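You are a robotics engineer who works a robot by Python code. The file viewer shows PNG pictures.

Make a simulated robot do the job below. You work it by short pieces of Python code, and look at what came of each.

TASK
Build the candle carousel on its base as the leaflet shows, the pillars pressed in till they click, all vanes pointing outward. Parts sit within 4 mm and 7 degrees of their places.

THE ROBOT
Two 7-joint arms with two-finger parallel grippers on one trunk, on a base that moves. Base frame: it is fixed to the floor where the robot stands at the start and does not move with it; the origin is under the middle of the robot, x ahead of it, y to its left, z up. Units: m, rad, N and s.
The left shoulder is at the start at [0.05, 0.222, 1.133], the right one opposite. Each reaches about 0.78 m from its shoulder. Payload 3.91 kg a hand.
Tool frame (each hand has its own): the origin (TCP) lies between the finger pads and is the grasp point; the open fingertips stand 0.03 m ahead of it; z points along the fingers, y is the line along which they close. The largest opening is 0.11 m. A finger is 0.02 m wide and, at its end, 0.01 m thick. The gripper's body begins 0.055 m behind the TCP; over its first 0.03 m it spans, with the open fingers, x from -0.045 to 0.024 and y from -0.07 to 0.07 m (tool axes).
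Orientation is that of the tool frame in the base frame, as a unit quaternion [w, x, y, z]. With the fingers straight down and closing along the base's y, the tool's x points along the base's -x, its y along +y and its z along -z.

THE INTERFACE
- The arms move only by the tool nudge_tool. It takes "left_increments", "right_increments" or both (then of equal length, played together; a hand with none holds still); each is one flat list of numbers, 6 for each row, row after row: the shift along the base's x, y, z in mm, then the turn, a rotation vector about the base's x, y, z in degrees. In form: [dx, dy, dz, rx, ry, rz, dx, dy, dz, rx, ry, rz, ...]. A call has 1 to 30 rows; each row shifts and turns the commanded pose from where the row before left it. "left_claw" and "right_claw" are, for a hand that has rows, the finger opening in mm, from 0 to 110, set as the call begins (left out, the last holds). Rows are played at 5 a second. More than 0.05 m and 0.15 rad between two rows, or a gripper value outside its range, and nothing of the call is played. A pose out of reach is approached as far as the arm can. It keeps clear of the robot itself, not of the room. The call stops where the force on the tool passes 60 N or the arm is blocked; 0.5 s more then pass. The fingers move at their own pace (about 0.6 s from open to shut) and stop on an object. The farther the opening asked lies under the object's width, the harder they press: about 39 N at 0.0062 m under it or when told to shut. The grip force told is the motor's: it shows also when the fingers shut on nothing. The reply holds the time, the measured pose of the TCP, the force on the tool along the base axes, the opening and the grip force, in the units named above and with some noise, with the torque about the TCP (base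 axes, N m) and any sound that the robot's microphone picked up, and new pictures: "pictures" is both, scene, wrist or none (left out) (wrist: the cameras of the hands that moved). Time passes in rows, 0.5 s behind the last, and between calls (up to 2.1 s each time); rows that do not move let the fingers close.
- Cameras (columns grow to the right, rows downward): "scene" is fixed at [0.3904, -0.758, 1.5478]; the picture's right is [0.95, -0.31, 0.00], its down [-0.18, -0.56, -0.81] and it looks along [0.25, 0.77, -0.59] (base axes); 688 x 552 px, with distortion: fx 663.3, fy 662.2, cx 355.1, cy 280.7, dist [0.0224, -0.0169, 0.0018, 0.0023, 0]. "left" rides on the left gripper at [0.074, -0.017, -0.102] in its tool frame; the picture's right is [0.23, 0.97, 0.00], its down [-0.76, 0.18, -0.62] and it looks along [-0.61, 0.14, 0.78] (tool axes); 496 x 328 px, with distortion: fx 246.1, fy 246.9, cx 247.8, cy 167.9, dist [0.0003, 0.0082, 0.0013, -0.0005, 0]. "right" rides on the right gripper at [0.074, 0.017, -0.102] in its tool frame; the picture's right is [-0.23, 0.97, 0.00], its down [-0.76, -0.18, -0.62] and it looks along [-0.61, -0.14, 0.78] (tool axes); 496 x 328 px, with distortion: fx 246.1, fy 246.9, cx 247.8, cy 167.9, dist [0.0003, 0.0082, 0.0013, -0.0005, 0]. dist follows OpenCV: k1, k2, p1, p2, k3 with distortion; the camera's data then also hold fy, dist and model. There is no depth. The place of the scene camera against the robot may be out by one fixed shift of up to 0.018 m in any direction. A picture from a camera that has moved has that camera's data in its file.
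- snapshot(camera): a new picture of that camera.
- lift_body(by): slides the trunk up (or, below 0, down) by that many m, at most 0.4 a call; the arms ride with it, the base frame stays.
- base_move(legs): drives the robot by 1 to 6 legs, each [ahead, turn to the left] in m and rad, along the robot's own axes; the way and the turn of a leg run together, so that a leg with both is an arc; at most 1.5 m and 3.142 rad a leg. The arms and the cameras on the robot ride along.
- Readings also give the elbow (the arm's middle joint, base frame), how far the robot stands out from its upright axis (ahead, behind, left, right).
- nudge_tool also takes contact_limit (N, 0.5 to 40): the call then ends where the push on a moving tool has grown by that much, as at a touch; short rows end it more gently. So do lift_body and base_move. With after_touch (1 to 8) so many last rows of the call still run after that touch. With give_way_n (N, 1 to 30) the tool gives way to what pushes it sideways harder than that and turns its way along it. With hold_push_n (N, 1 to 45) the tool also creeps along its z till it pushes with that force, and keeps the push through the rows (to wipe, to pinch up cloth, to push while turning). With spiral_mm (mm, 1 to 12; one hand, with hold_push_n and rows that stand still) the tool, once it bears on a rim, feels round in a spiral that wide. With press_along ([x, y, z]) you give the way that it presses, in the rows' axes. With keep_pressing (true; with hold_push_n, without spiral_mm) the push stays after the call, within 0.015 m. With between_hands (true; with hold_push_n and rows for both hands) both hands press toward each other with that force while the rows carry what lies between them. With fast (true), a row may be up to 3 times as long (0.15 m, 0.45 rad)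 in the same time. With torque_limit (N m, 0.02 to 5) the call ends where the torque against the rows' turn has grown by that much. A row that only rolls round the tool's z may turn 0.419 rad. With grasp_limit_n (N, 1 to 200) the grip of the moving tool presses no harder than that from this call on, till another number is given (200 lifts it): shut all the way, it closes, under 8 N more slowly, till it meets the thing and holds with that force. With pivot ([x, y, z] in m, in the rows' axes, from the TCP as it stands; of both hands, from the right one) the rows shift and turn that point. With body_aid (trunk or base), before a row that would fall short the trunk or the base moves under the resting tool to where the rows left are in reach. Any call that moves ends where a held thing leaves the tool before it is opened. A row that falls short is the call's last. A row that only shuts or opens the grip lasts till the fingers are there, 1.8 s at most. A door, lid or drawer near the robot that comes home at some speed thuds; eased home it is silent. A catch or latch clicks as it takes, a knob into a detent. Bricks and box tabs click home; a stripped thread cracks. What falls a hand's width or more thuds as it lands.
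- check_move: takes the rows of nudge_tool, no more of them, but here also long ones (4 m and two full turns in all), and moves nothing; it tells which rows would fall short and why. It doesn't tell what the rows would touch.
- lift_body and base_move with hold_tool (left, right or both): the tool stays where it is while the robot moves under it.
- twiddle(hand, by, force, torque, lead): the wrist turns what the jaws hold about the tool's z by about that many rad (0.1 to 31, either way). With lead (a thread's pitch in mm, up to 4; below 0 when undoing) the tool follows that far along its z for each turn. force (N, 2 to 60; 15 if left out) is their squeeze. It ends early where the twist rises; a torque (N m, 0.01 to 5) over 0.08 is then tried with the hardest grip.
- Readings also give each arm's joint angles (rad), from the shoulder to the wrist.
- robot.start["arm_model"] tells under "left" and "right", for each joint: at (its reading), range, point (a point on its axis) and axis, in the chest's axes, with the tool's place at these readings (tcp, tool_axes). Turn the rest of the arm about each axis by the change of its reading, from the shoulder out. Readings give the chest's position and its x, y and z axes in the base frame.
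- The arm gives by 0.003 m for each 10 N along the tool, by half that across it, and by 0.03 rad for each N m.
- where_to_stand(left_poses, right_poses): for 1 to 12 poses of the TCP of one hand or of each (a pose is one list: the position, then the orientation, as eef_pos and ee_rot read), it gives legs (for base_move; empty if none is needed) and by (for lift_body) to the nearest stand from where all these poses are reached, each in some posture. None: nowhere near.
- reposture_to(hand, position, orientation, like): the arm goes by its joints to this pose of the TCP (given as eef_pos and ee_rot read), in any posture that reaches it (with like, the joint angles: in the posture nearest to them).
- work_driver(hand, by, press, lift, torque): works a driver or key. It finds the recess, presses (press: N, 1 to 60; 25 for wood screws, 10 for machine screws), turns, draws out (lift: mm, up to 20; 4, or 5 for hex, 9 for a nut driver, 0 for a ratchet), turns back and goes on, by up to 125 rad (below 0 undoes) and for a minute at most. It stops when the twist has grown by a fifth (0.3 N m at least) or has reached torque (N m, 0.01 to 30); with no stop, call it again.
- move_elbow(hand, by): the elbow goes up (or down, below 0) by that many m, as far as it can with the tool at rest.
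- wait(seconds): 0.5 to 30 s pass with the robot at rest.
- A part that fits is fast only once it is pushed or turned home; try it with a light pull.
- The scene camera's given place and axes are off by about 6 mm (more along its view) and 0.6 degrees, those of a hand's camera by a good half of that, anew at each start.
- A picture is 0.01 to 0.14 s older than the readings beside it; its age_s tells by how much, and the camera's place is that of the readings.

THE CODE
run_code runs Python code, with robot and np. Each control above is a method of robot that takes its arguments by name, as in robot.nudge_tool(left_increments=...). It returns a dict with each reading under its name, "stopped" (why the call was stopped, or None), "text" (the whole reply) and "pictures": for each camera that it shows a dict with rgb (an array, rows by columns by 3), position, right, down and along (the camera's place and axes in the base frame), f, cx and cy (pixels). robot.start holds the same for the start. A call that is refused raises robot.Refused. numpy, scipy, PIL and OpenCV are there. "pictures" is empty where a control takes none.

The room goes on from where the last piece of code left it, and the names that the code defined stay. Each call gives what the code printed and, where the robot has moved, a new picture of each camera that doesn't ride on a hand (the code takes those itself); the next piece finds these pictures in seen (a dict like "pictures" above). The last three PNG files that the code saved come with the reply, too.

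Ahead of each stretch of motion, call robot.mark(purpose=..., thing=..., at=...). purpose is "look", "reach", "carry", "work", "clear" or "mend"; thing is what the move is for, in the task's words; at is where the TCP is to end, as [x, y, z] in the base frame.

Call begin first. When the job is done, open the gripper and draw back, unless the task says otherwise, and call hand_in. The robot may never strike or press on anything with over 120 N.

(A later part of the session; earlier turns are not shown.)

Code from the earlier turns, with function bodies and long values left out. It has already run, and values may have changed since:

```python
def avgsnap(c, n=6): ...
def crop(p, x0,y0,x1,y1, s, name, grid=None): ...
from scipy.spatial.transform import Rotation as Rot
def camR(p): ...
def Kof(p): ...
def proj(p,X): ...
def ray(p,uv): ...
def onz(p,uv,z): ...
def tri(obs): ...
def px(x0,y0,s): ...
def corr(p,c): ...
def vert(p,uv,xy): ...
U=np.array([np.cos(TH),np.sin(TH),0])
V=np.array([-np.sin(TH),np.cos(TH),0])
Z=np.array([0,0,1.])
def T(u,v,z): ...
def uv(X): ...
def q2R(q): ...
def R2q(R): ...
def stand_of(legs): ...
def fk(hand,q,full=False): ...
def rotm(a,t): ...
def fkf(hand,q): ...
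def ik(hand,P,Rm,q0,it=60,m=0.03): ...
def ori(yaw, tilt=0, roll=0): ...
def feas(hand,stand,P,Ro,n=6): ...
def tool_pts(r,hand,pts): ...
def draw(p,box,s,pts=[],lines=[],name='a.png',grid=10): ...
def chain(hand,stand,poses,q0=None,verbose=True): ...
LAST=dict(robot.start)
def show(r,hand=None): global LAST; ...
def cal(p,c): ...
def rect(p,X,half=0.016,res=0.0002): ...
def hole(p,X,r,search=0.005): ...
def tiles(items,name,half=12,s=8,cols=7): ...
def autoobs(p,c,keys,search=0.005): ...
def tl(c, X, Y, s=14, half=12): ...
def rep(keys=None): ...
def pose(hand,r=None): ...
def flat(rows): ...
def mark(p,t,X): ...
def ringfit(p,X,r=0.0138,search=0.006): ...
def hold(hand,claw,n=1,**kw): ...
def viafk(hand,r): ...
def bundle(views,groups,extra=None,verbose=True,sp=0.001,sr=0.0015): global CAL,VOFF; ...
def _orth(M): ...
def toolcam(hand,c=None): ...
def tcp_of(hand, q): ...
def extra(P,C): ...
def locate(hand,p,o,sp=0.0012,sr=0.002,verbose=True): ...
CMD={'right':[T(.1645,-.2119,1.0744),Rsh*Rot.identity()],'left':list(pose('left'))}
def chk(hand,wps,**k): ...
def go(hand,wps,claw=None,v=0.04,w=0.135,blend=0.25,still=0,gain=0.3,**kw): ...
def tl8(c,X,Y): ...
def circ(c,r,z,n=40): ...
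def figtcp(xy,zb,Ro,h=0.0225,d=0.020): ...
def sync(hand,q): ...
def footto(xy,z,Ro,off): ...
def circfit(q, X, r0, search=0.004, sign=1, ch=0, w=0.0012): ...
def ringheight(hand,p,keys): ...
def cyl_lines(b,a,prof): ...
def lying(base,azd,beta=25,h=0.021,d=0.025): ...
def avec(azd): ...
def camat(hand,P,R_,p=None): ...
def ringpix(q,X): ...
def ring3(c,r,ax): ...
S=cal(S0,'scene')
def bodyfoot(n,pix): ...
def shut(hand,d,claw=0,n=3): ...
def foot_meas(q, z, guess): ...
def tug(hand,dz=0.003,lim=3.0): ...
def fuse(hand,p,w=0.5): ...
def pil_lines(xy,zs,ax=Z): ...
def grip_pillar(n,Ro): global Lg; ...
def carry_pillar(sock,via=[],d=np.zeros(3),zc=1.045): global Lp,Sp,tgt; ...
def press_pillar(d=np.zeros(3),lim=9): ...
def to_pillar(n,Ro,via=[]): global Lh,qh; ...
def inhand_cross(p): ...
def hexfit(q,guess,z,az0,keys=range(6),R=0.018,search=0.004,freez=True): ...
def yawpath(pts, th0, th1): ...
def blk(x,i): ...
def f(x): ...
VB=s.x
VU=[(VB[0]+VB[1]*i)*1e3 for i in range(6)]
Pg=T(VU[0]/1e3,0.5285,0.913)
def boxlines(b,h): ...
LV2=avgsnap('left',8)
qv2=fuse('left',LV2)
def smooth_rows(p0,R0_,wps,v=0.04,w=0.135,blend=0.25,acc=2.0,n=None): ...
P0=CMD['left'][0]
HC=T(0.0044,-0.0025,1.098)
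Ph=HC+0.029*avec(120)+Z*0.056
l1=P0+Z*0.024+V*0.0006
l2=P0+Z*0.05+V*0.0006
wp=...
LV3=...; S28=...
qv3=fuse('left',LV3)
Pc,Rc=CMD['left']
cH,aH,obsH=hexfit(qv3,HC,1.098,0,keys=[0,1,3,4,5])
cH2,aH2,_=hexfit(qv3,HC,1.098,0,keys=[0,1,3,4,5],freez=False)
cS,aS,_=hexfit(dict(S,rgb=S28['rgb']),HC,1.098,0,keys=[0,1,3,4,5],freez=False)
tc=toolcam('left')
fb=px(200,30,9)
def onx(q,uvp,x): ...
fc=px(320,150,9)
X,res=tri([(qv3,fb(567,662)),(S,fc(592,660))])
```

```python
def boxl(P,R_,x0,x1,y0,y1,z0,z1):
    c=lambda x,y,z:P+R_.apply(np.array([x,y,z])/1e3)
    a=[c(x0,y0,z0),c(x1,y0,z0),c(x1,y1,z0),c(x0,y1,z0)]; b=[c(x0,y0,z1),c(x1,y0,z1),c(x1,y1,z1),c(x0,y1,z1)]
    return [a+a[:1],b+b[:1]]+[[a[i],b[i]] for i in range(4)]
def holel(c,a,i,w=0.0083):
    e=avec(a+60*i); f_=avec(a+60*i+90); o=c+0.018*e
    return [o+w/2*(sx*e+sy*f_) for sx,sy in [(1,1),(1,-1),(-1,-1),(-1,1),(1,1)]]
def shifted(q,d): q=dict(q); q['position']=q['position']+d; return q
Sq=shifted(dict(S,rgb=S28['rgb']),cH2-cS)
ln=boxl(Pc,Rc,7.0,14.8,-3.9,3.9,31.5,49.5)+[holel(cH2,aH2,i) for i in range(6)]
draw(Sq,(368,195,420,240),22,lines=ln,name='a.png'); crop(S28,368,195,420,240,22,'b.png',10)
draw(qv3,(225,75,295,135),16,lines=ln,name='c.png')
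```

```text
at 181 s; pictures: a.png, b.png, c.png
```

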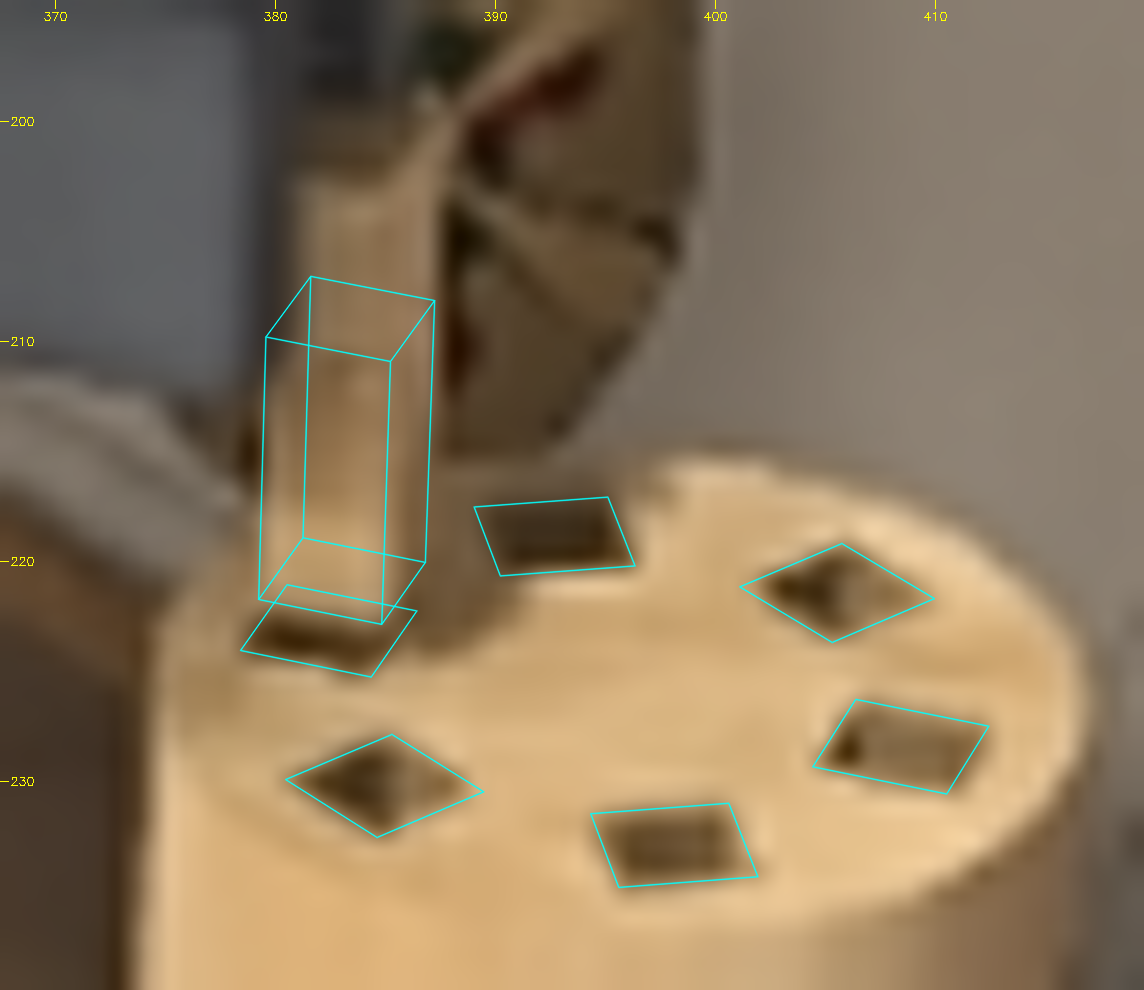

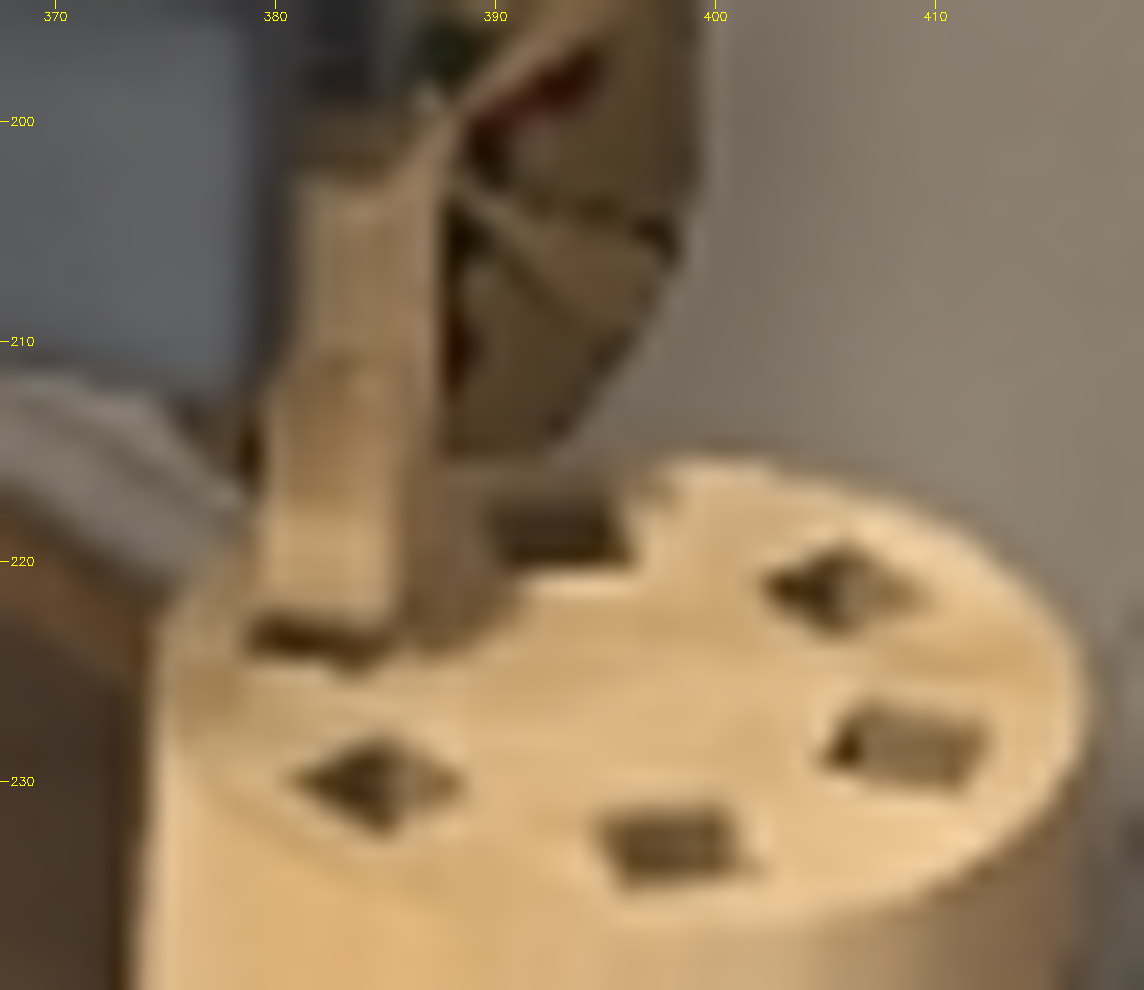

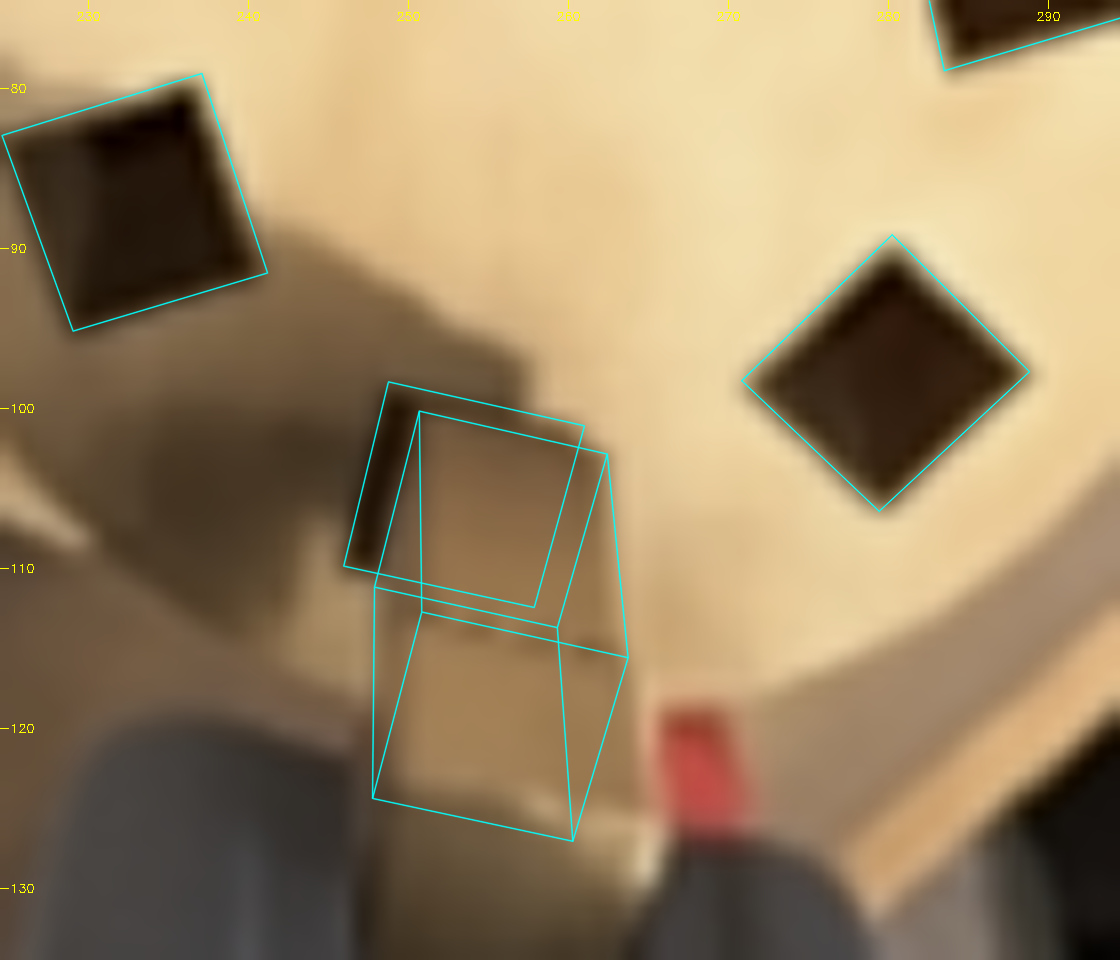

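```python
Pc,Rc=CMD['left']
d=Rc.apply([-0.0010,-0.0009,0]); d[2]=0
P1=Pc+d-Z*0.0005; Pe=Pc+d-Z*0.0235
mark('carry','vane 1',Pe)
r=go('left',[(P1,None,0.001),(Pe,None,0.003)],contact_limit=4,blend=0.1)
LV4=avgsnap('left',8); S29=avgsnap('scene',8)
crop(LV4,200,30,320,160,9,'b.png',10)
crop(S29,340,170,440,260,10,'c.png',10)
```

```text
t 184.7 stopped: stopped in row 12 (left hand): the force on the tool changed by as much as was asked; the commanded pose now lies on the row's line, as far along as the tool got
  left uvz [-0.0103  0.0214  1.13  ] F [-0.5, 1.0, 0.1] T [0.0, -0.05, 0.03] w 0.0087 gf 38.8 q [-0.723, 2.423, 0.876, 1.815, -0.995, 1.388, 0.403]
  >> ["left joints allow a turn about the tool's z of: [3.491, -2.618]", "stopped in row 12 (left hand): the force on the tool changed by as much as was asked; the commanded pose now lies on the row's line, as far along as the tool got"]
  off mm [ 0.5 -2.3  1.9] deg [-0.1  -0.03  0.14]
at 185 s; pictures: scene, b.png, c.png
```

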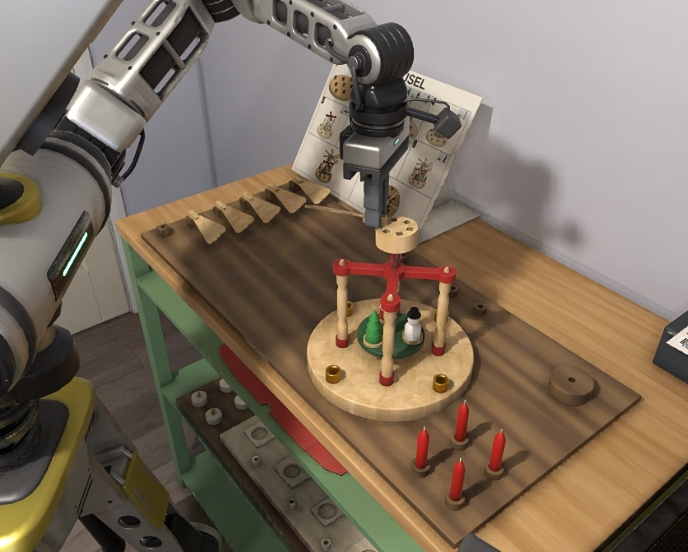

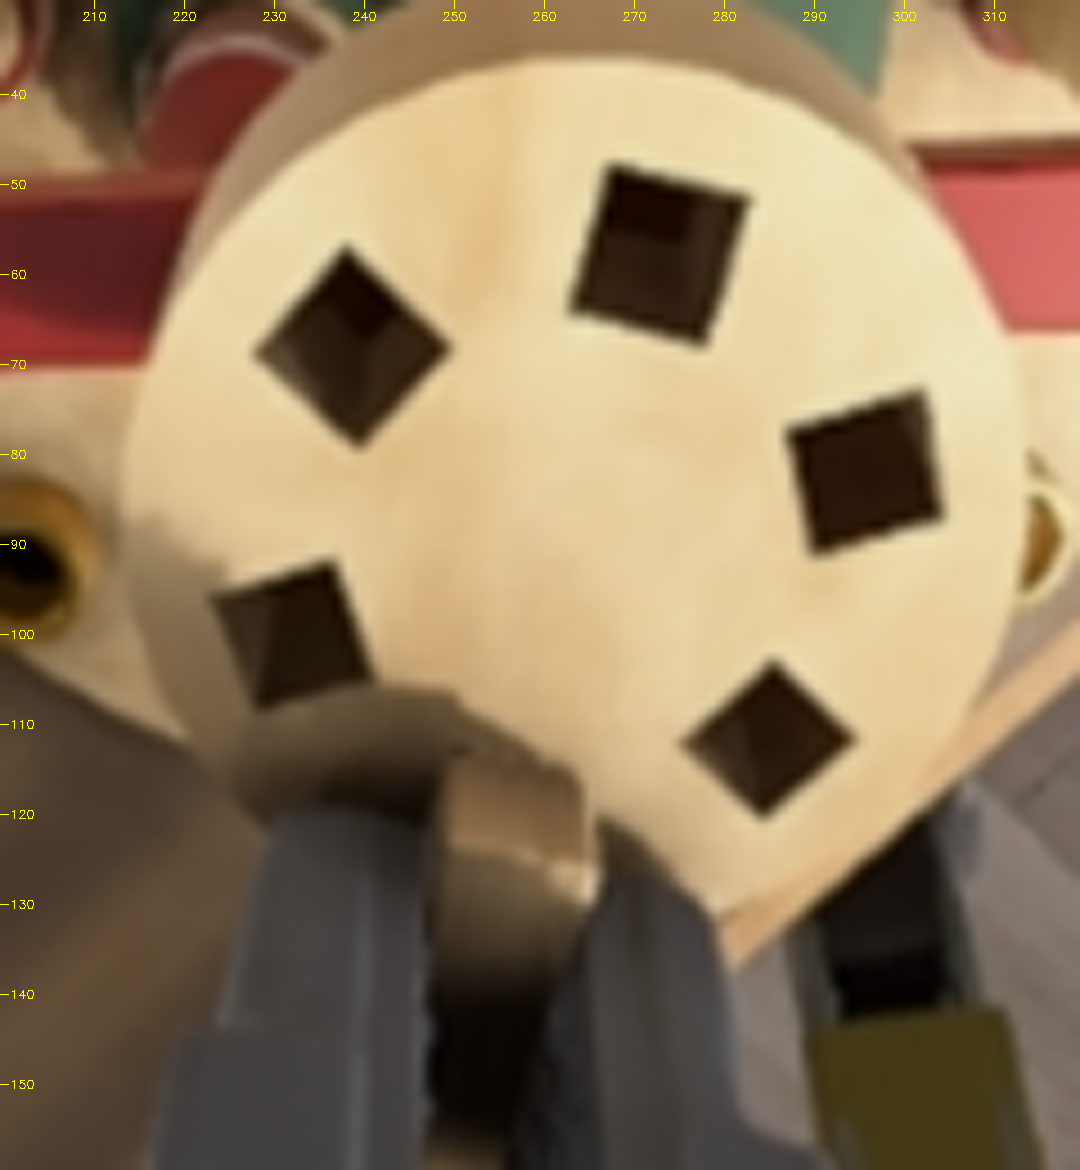

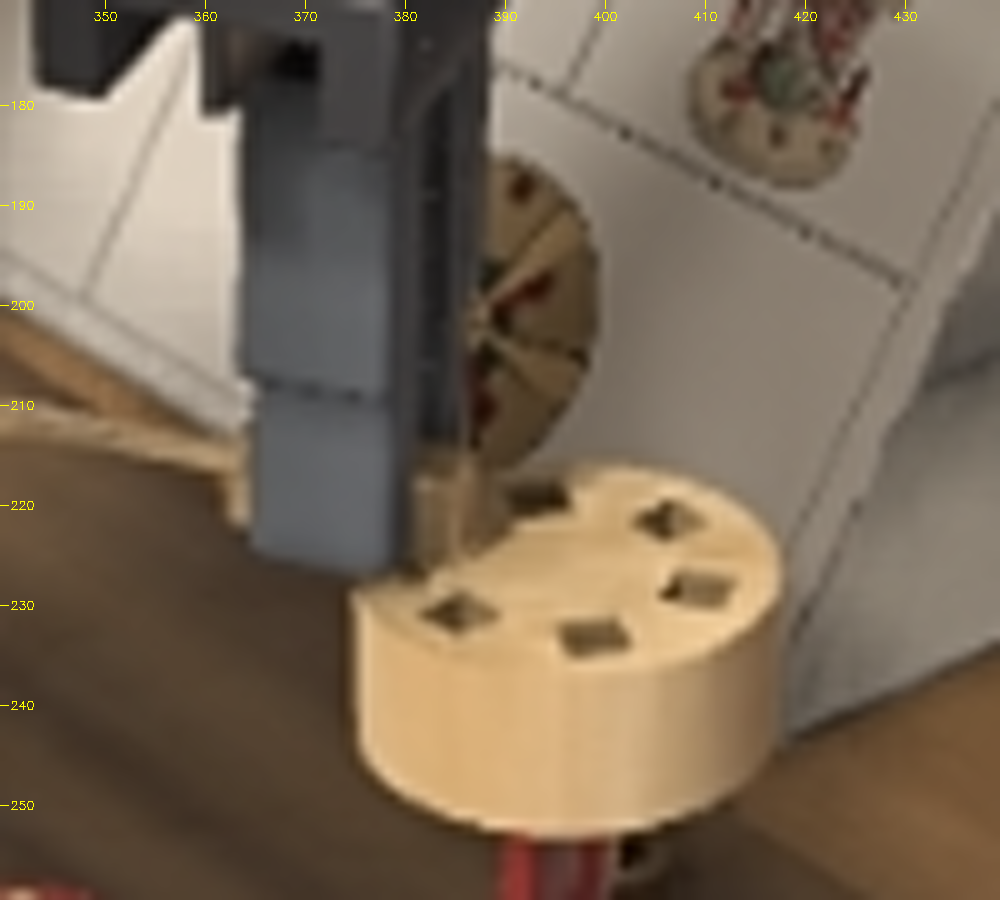

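```python
Pc,Rc=CMD['left']
mark('work','vane 1',Pc-Z*0.001)
r=robot.nudge_tool(left_increments=[0,0,-1.0,0,0,0]*4,contact_limit=8); show(r,'left')
LV5=avgsnap('left',8); S30=avgsnap('scene',8)
qv5=fuse('left',LV5); Pc,Rc=CMD['left']
c5,a5,_=hexfit(qv5,HC,1.098,0,keys=[0,1,3,4,5]); print('hole in tool',np.round(Rc.inv().apply(c5+0.018*avec(a5+120)-Pc)*1e3,1))
hexfit(dict(S,rgb=S30['rgb']),HC,1.098,0,keys=[0,3,4,5],freez=False)
crop(LV5,200,30,320,160,9,'b.png',10)
crop(S30,340,170,440,260,10,'c.png',10)
```

```text
t 185.6 stopped: None
  left uvz [-0.011   0.0222  1.1286] F [-1.0, 2.0, 5.3] T [-0.1, -0.13, 0.0] w 0.0087 gf 38.9 q [-0.721, 2.417, 0.873, 1.822, -1.002, 1.381, 0.405]
  >> ["left joints allow a turn about the tool's z of: [3.491, -2.618]"]
fused [ -10.9   22.1 1129.2]
hex [   3.4   -2.5 1097.6] az -0.3 res 0.7
hole in tool [10.2 -0.2 31.8]
hex [   2.7   -4.  1098. ] az 0.9 res 0.65
at 186 s; pictures: scene, b.png, c.png
```

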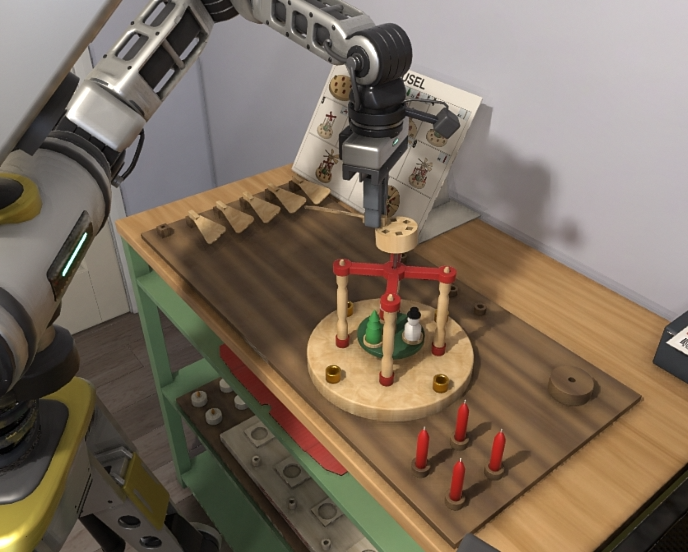

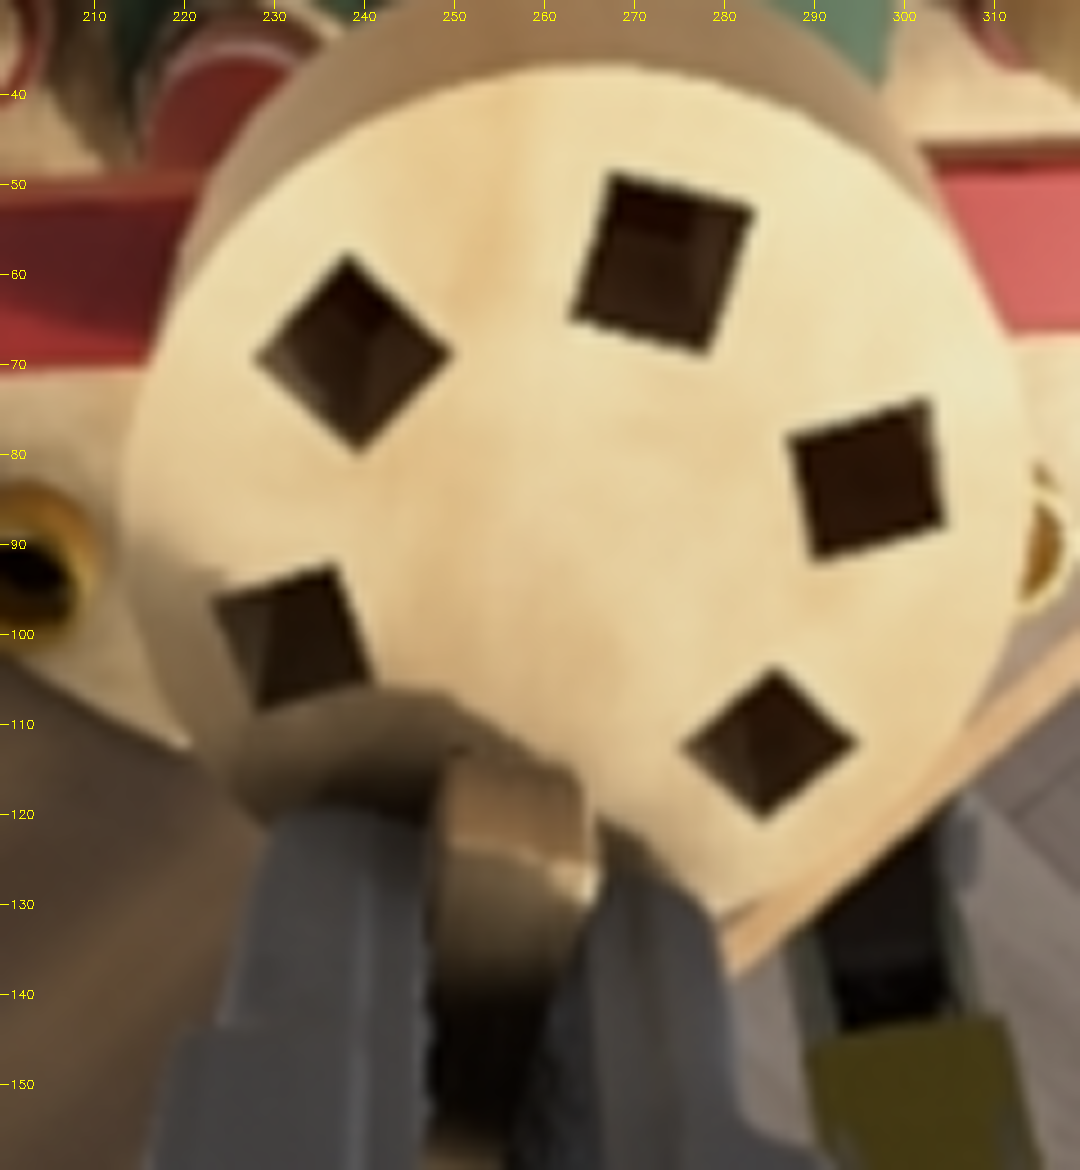

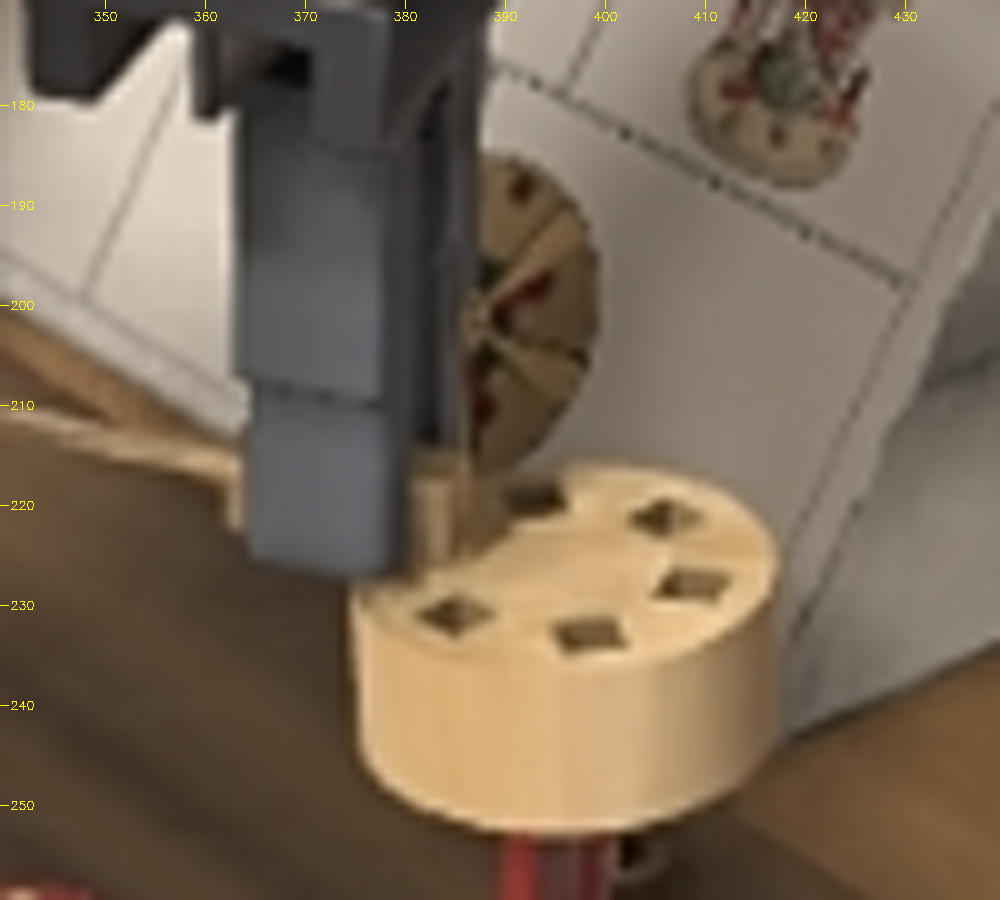

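```python
def play(hand,rows,claw=None,**kw):
    rows=np.array(rows)
    for i in range(0,len(rows),30):
        a={hand+'_increments':flat(rows[i:i+30])}
        if claw is not None: a[hand+'_claw']=claw
        r=robot.nudge_tool(**a,**kw)
        if r['stopped']: break
    show(r,hand); P,R_=pose(hand); return r
def next_vane(i,th0,th1,claw=30,unload=1.5):
    P0,R0_=CMD['left']; P0=P0+Z*unload/1e3
    Pg=T(VU[i]/1e3,0.5285,0.917); up_=P0+Z*0.045
    mid=T((uv(P0)[0]+VU[i]/1e3)/2,0.25,1.13)
    wp=[(up_,None,0.02)]+yawpath([up_,mid,Pg+Z*0.07-V*0.02],th0,th1)+[(Pg+Z*0.03,None,0.03),(Pg,None,0.015)]
    CMD['left'][0]=P0
    if not chk('left',wp): return None
    rows=smooth_rows(P0,R0_,wp)
    mark('clear','vane',up_)
    r=play('left',[[0,0,unload,0,0,0],[0]*6],claw=claw)
    mark('reach','next vane',Pg)
    r=go('left',wp)
    L_=avgsnap('left',8); q=fuse('left',L_); return L_,q
LV6,qv6=next_vane(1,-60,-90)
draw(qv6,(190,40,330,200),7,lines=boxlines(blk(VB,1),0),name='a.png')
crop(LV6,190,40,330,200,7,'b.png',10)
S31=avgsnap('scene',8); crop(S31,290,170,480,300,7,'c.png',10)
```

```text
21 rows: every row is in reach
t 186.1 stopped: None
  left uvz [-0.0099  0.0216  1.1264] F [0.0, 0.7, -0.1] T [0.02, 0.01, -0.01] w 0.0297 gf 0.0 q [-0.723, 2.426, 0.871, 1.819, -1.0, 1.386, 0.407]
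  >> ["left joints allow a turn about the tool's z of: [3.491, -2.618]"]
t 191.7 stopped: None
  left uvz [-0.0468  0.5276  0.913 ] F [-0.4, -0.4, 0.5] T [0.04, 0.02, 0.02] w 0.0298 gf 0.0 q [-0.972, 0.654, 1.237, 1.847, -2.016, 1.742, -1.543]
  >> ["left joints allow a turn about the tool's z of: [1.396, -4.712]"]
  off mm [ 1.7 -0.9 -4. ] deg [ 0.57  0.02 -0.08]
fused [-46.8 527.5 913.5]
at 192 s; pictures: scene, a.png, b.png, c.png
```

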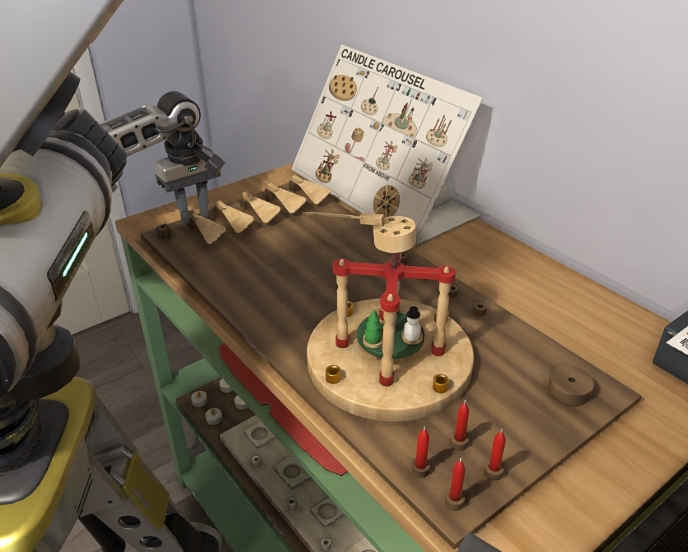

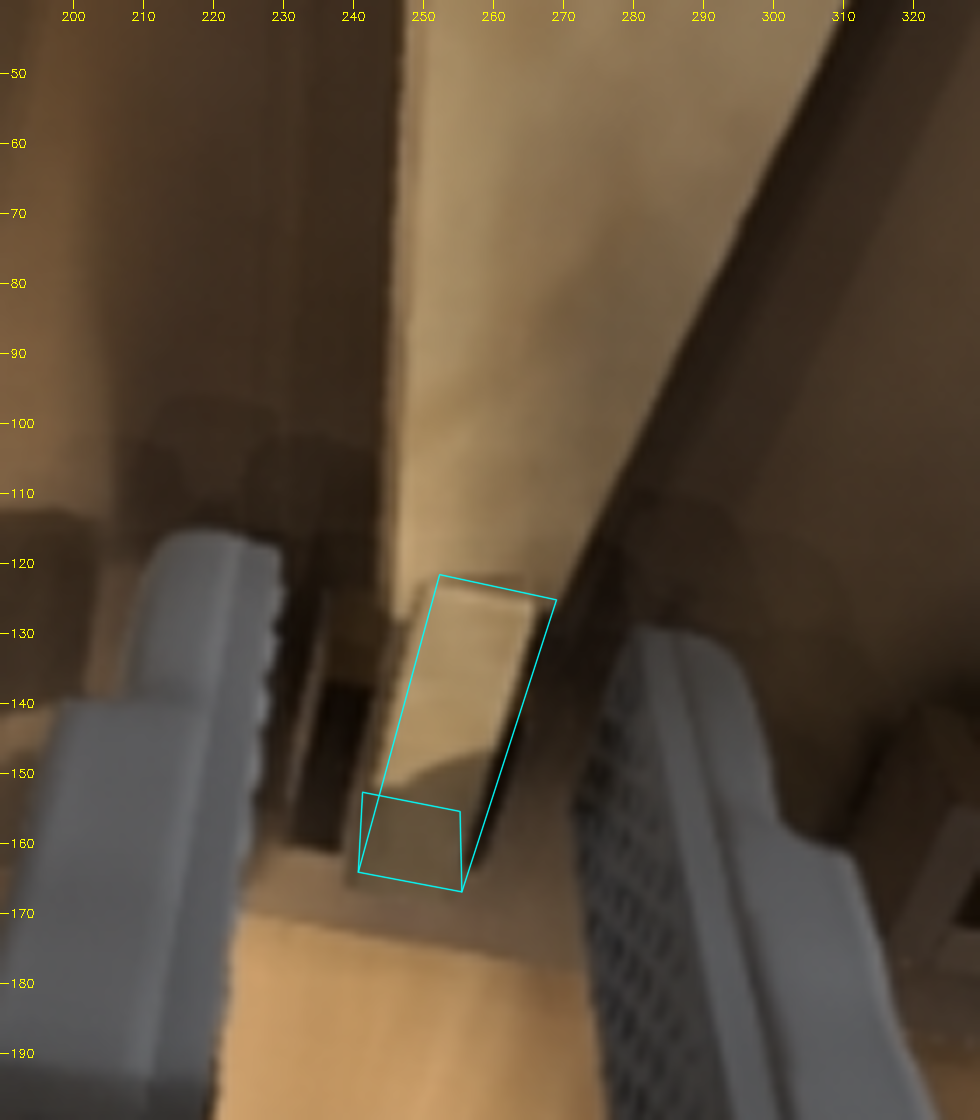

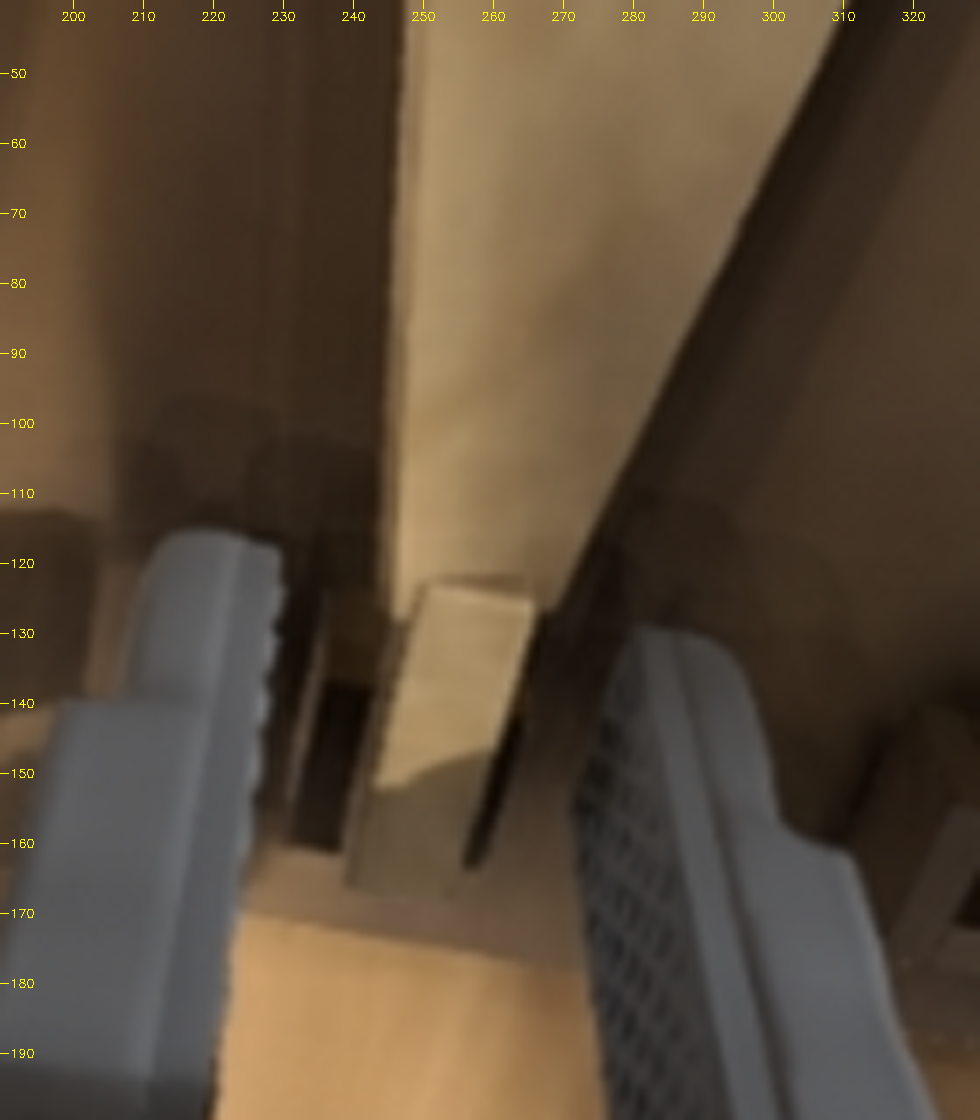

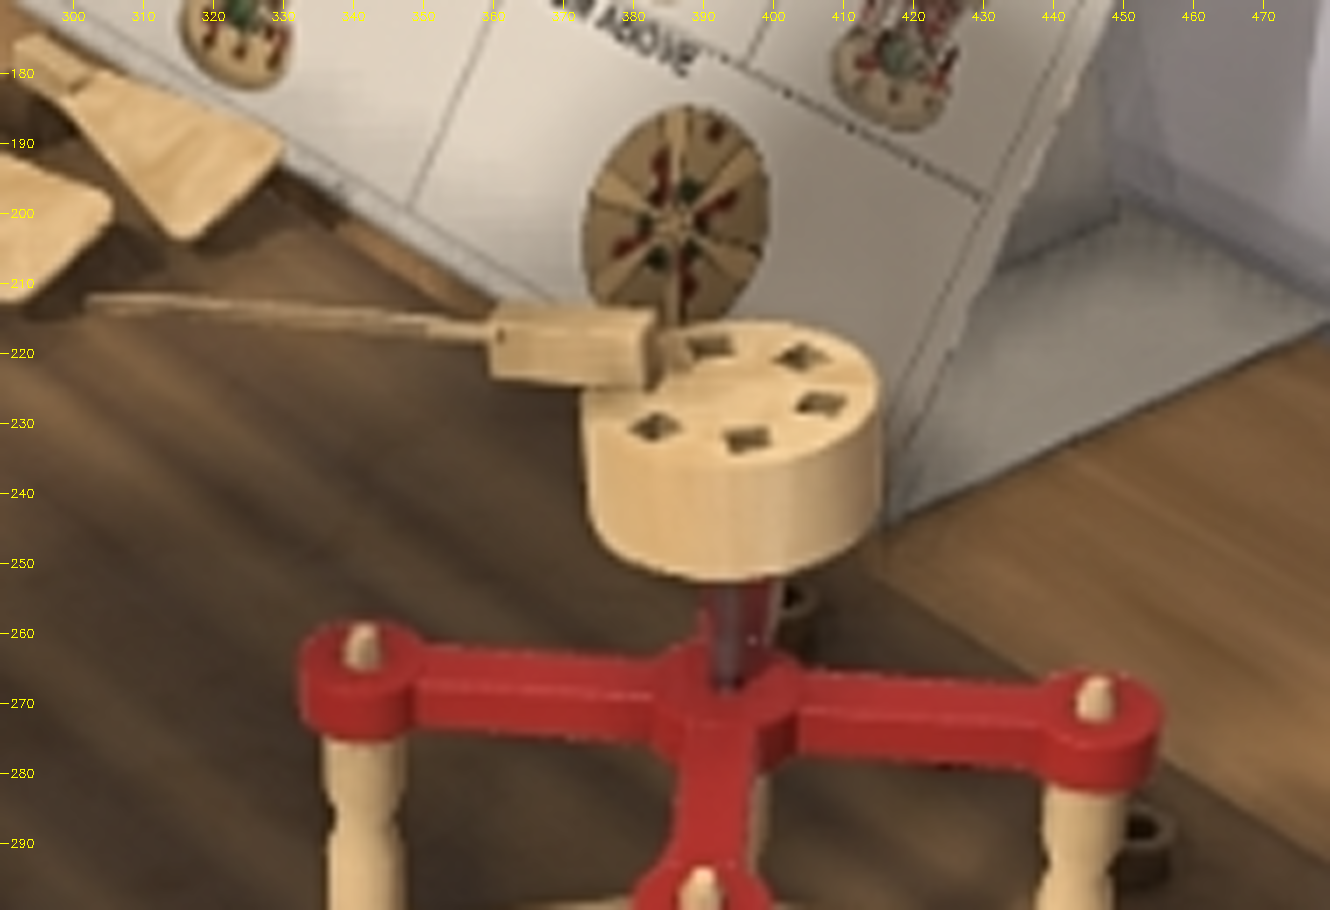

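```python
fb=px(190,40,7)
def ontz(uvp,z):
    o,d=ray(tc,uvp); return o+d*(z-o[2])/d[2]
cs=[(428,585),(535,598),(357,887),(455,898)]
for z in (0.020,0.0213,0.0225):
    X=np.array([ontz(fb(*c),z) for c in cs])*1e3; print(z,np.round(X[:,:2],1).tolist(),'len',np.round((X[0,0]+X[1,0]-X[2,0]-X[3,0])/2,1))
print('finger tips',[np.round(ontz(fb(*c),0.030)*1e3,1) for c in [(281,550),(632,628)]])
# same features in the first grip
f6=px(200,50,8)
print('first:',np.round(np.array([ontz(f6(*c),0.0213) for c in [(358,603),(496,622),(290,935),(405,950)]])*1e3,1).tolist())
```

```text
0.02 [[14.2, -3.9], [15.0, 4.6], [-16.3, -3.0], [-15.5, 5.8]] len 30.5
0.0213 [[13.5, -3.7], [14.4, 4.8], [-17.4, -2.8], [-16.5, 6.1]] len 30.9
0.0225 [[12.9, -3.6], [13.8, 5.1], [-18.3, -2.6], [-17.4, 6.4]] len 31.2
finger tips [array([  9.3, -15.3,  30. ]), array([ 9.1, 15.5, 30. ])]
first: [[11.6, -6.9, 21.3], [12.4, 2.8, 21.3], [-18.2, -5.7, 21.3], [-17.5, 3.5, 21.3]]
at 192 s; pictures: none, as the robot has not moved
```

```python
def grip_vane(dx,dy,dz=0.0):
    Pc,Rc=CMD['left']; d=Rc.apply([dx/1e3,dy/1e3,0]); d[2]=dz/1e3
    mark('reach','vane',Pc+d)
    r=robot.nudge_tool(left_increments=flat(np.array([np.r_[d*1e3,0,0,0]])),left_claw=17); CMD['left'][0]=Pc+d
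    r=hold('left',0,1)
    L_=avgsnap('left',8); q=fuse('left',L_); return L_,q
LV7,qv7=grip_vane(-2.3,1.5)
crop(LV7,215,95,295,185,12,'a.png',10)
```

```text
t 192.9 stopped: None
  left uvz [-0.0488  0.5309  0.9144] F [1.6, 1.4, 0.2] T [0.0, -0.02, 0.02] w 0.0088 gf 38.7 q [-0.977, 0.651, 1.246, 1.843, -2.014, 1.742, -1.552]
  >> ["left joints allow a turn about the tool's z of: [1.396, -4.712]"]
fused [-49.1 530.9 914.6]
at 193 s; pictures: scene, a.png
```

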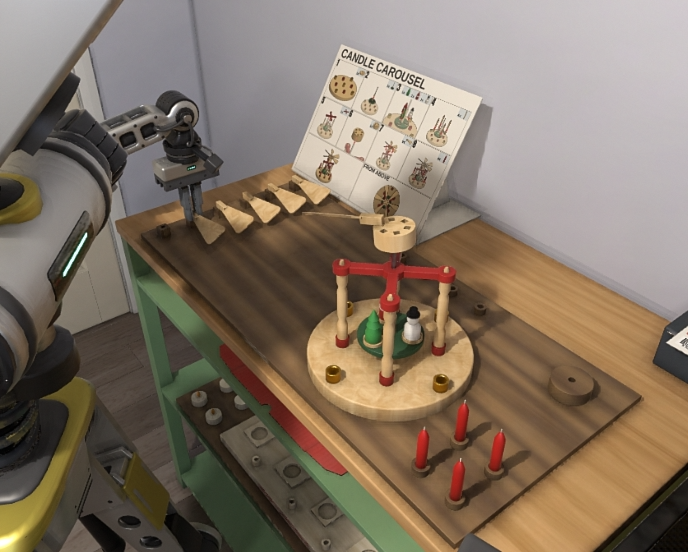

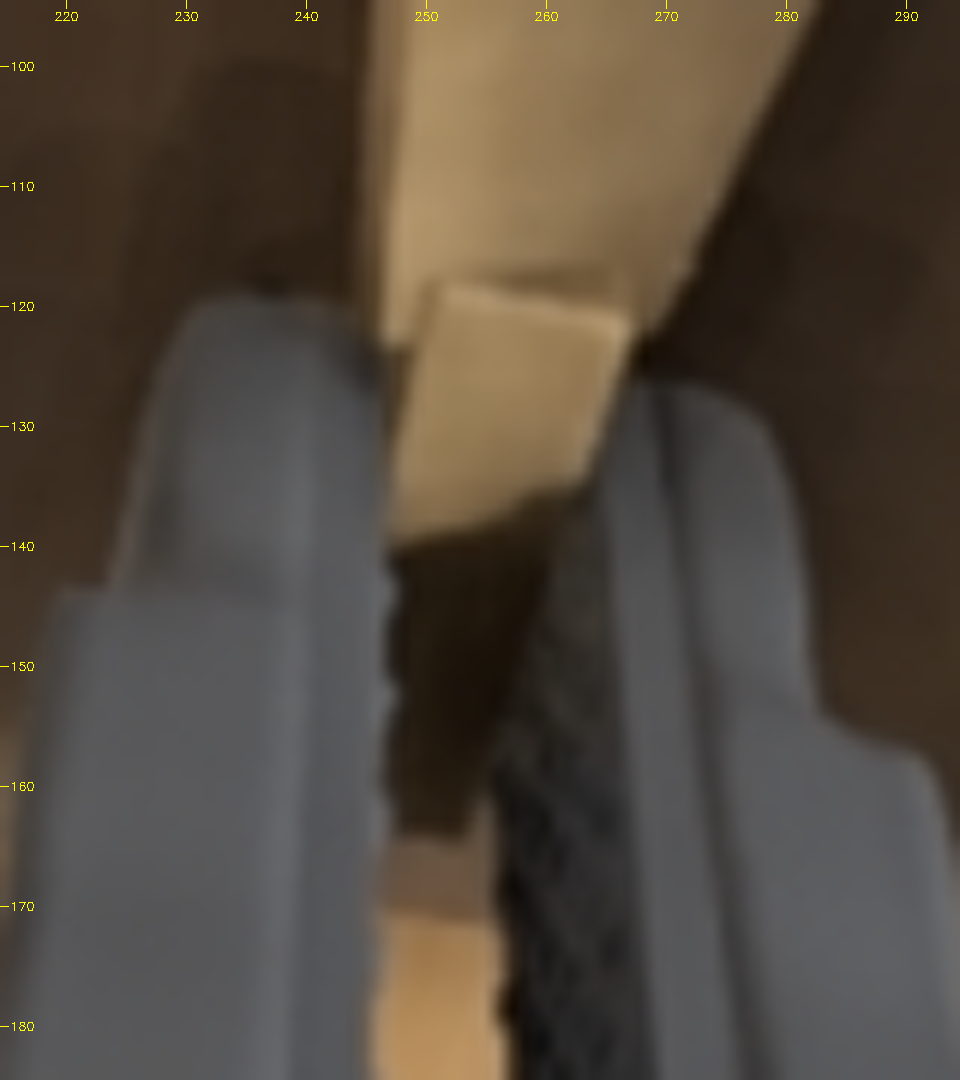

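```python
fb=px(215,95,12)
for z in (0.0198,0.0208,0.0218):
    X=np.array([ontz(fb(*c),z) for c in [(440,283),(632,315),(400,835),(467,840)]])*1e3; print(z,np.round(X[:,:2],1).tolist())
cS,aS,_=hexfit(dict(S,rgb=S31['rgb']),HC,1.098,0,keys=[0,1,3,4,5],freez=False)
SOFF=0.0009*U+0.002*V
def carry_vane(beta,th0,th1,rg,hub,via=None,zh=0.058):
    P0=CMD['left'][0]; Ph=hub*[1,1,0]+Z*(1.098+zh)+rg*avec(beta)
    l1=P0+Z*0.024; l2=P0+Z*0.05; u0=uv(P0)[0]; uh,vh,_=uv(Ph)
    via=via or [T(u0*0.8+0.2*uh,0.41,1.085),T(u0*0.3+0.7*uh,0.41*0.35+0.65*vh,1.185)]
    wp=[(l1,None,0.01),(l2,None,0.025)]+yawpath([l2]+via+[Ph+Z*0.016],th0,th1)+[(Ph,None,0.012)]
    if not chk('left',wp): return None
    mark('carry','vane',Ph)
    r=go('left',wp)
    return avgsnap('left',8),avgsnap('scene',8)
LV8,S32=carry_vane(-60+aS+0.6,-90,-60+aS+0.6,0.0288,cS+SOFF)
crop(LV8,0,0,496,328,3,'a.png',50)
crop(LV8,190,90,330,220,8,'b.png',10)
crop(S32,350,170,460,260,10,'c.png',10)
```

```text
0.0198 [[17.3, -4.4], [17.8, 4.5], [-13.5, 1.0], [-13.0, 4.5]]
0.0208 [[16.8, -4.3], [17.3, 4.7], [-14.2, 1.2], [-13.7, 4.7]]
0.0218 [[16.3, -4.1], [16.8, 4.9], [-15.0, 1.4], [-14.5, 4.9]]
hex [   1.7   -1.5 1097.9] az 0.9 res 0.69
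23 rows: left hand would fall short: row 9, 10 (row 9: joint 1, 6 at its end (1 is at the shoulder); short by 0.028 m and 0.017 rad; another posture of the arm reaches the last pose; with body_aid the robot looks for a place from which the rows are in reach)
Traceback (most recent call last):
  File "code120", line 15, in <module>
    LV8,S32=carry_vane(-60+aS+0.6,-90,-60+aS+0.6,0.0288,cS+SOFF)
    ^^^^^^^
TypeError: cannot unpack non-iterable NoneType object
at 193 s; pictures: scene
```

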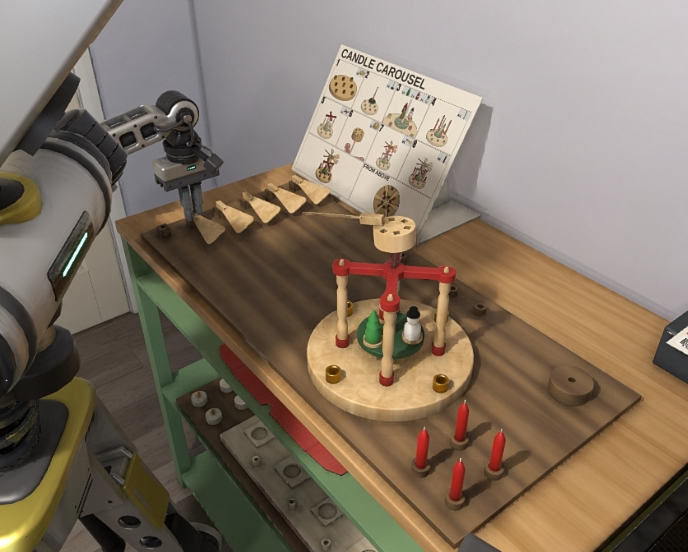

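```python
print(uv(LAST['left_elbow']) if 'left_elbow' in LAST else [k for k in LAST])
print(LAST['text'])
P0=CMD['left'][0]; beta=-60+aS+0.6; Ph=(cS+SOFF)*[1,1,0]+Z*1.156+0.0288*avec(beta)
for via in ([T(0.0,0.42,1.03),T(0.04,0.15,1.18)],[T(0.03,0.42,1.04),T(0.06,0.15,1.18)],[T(-0.03,0.38,1.02),T(0.0,0.17,1.17)],[T(0.07,0.40,1.04),T(0.09,0.13,1.17)]):
    wp=[(P0+Z*0.024,None,0.01),(P0+Z*0.05,None,0.025)]+yawpath([P0+Z*0.05]+via+[Ph+Z*0.016],-90,beta)+[(Ph,None,0.012)]
    chk('left',wp)
```

```text
[-0.3354  0.5138  1.061 ]
t: 192.9
left_eef_pos: [0.437, 0.3993, 0.9144]
left_ee_rot: [-0.005, 0.822, -0.569, -0.003]
left_ft_force: [1.6, 1.4, 0.2]
left_mean force: [0.95, 0.57, 0.1]
left_ft_torque: [0.0, -0.02, 0.02]
left_grip_width: 0.0088
left_finger_force: 38.7
left_joint angles: [-0.977, 0.651, 1.246, 1.843, -2.014, 1.742, -1.552]
left_elbow: [0.1749, 0.282, 1.061]
right_eef_pos: [0.4988, -0.6035, 1.0997]
right_ee_rot: [-0.182, 0.795, 0.501, 0.29]
right_ft_force: [-0.7, -0.2, -0.2]
right_mean force: [0.18, 0.03, -0.04]
right_ft_torque: [-0.02, 0.0, -0.04]
right_grip_width: 0.0308
right_finger_force: 0.0
right_joint angles: [1.614, 1.421, -1.449, 1.632, -0.911, 1.452, -1.168]
right_elbow: [0.1623, -0.6821, 1.2005]
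left joints allow a turn about the tool's z of: [1.396, -4.712]
trunk travel left (down, up): [-0.435, 0.047]
robot x, y, heading: [0.1901, -0.1524, -0.267]
stands out: [0.47, 0.293, 0.649, 0.567]
chest position: [0.1901, -0.1526, 1.193]
chest axes: [[0.9637, -0.2671, 0.0], [0.2671, 0.9637, 0.0], [0.0, 0.0, 1.0]]
23 rows: every row is in reach
23 rows: every row is in reach
23 rows: every row is in reach
24 rows: every row is in reach
at 193 s; pictures: scene
```

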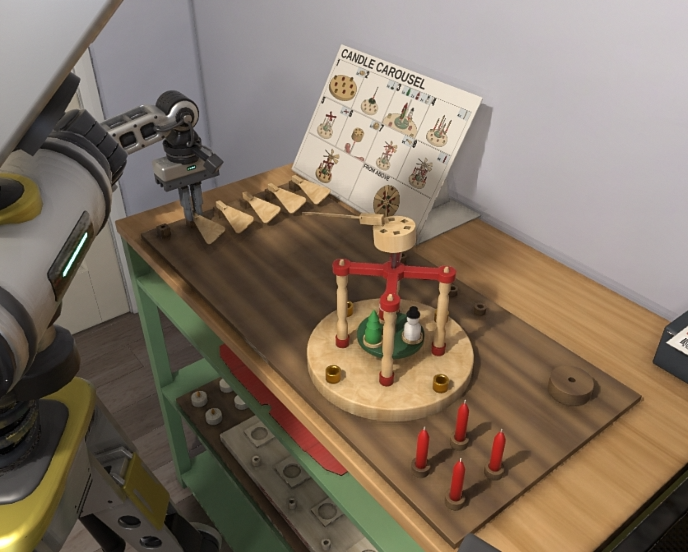

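```python
LV8,S32=carry_vane(beta,-90,beta,0.0288,cS+SOFF,via=[T(0.02,0.42,1.05),T(0.055,0.25,1.18)])
print(uv(LAST['left_elbow']))
crop(LV8,0,0,496,328,3,'a.png',50)
crop(LV8,190,90,330,220,8,'b.png',10)
crop(S32,350,170,460,260,10,'c.png',10)
```

```text
24 rows: left hand would fall short: row 12, 13, 14 (row 12: joint 1, 6 at its end (1 is at the shoulder); short by 0.009 m and 0.0 rad; another posture of the arm reaches the last pose; with body_aid the robot looks for a place from which the rows are in reach)
Traceback (most recent call last):
  File "code122", line 1, in <module>
    LV8,S32=carry_vane(beta,-90,beta,0.0288,cS+SOFF,via=[T(0.02,0.42,1.05),T(0.055,0.25,1.18)])
    ^^^^^^^
TypeError: cannot unpack non-iterable NoneType object
at 193 s; pictures: scene
```

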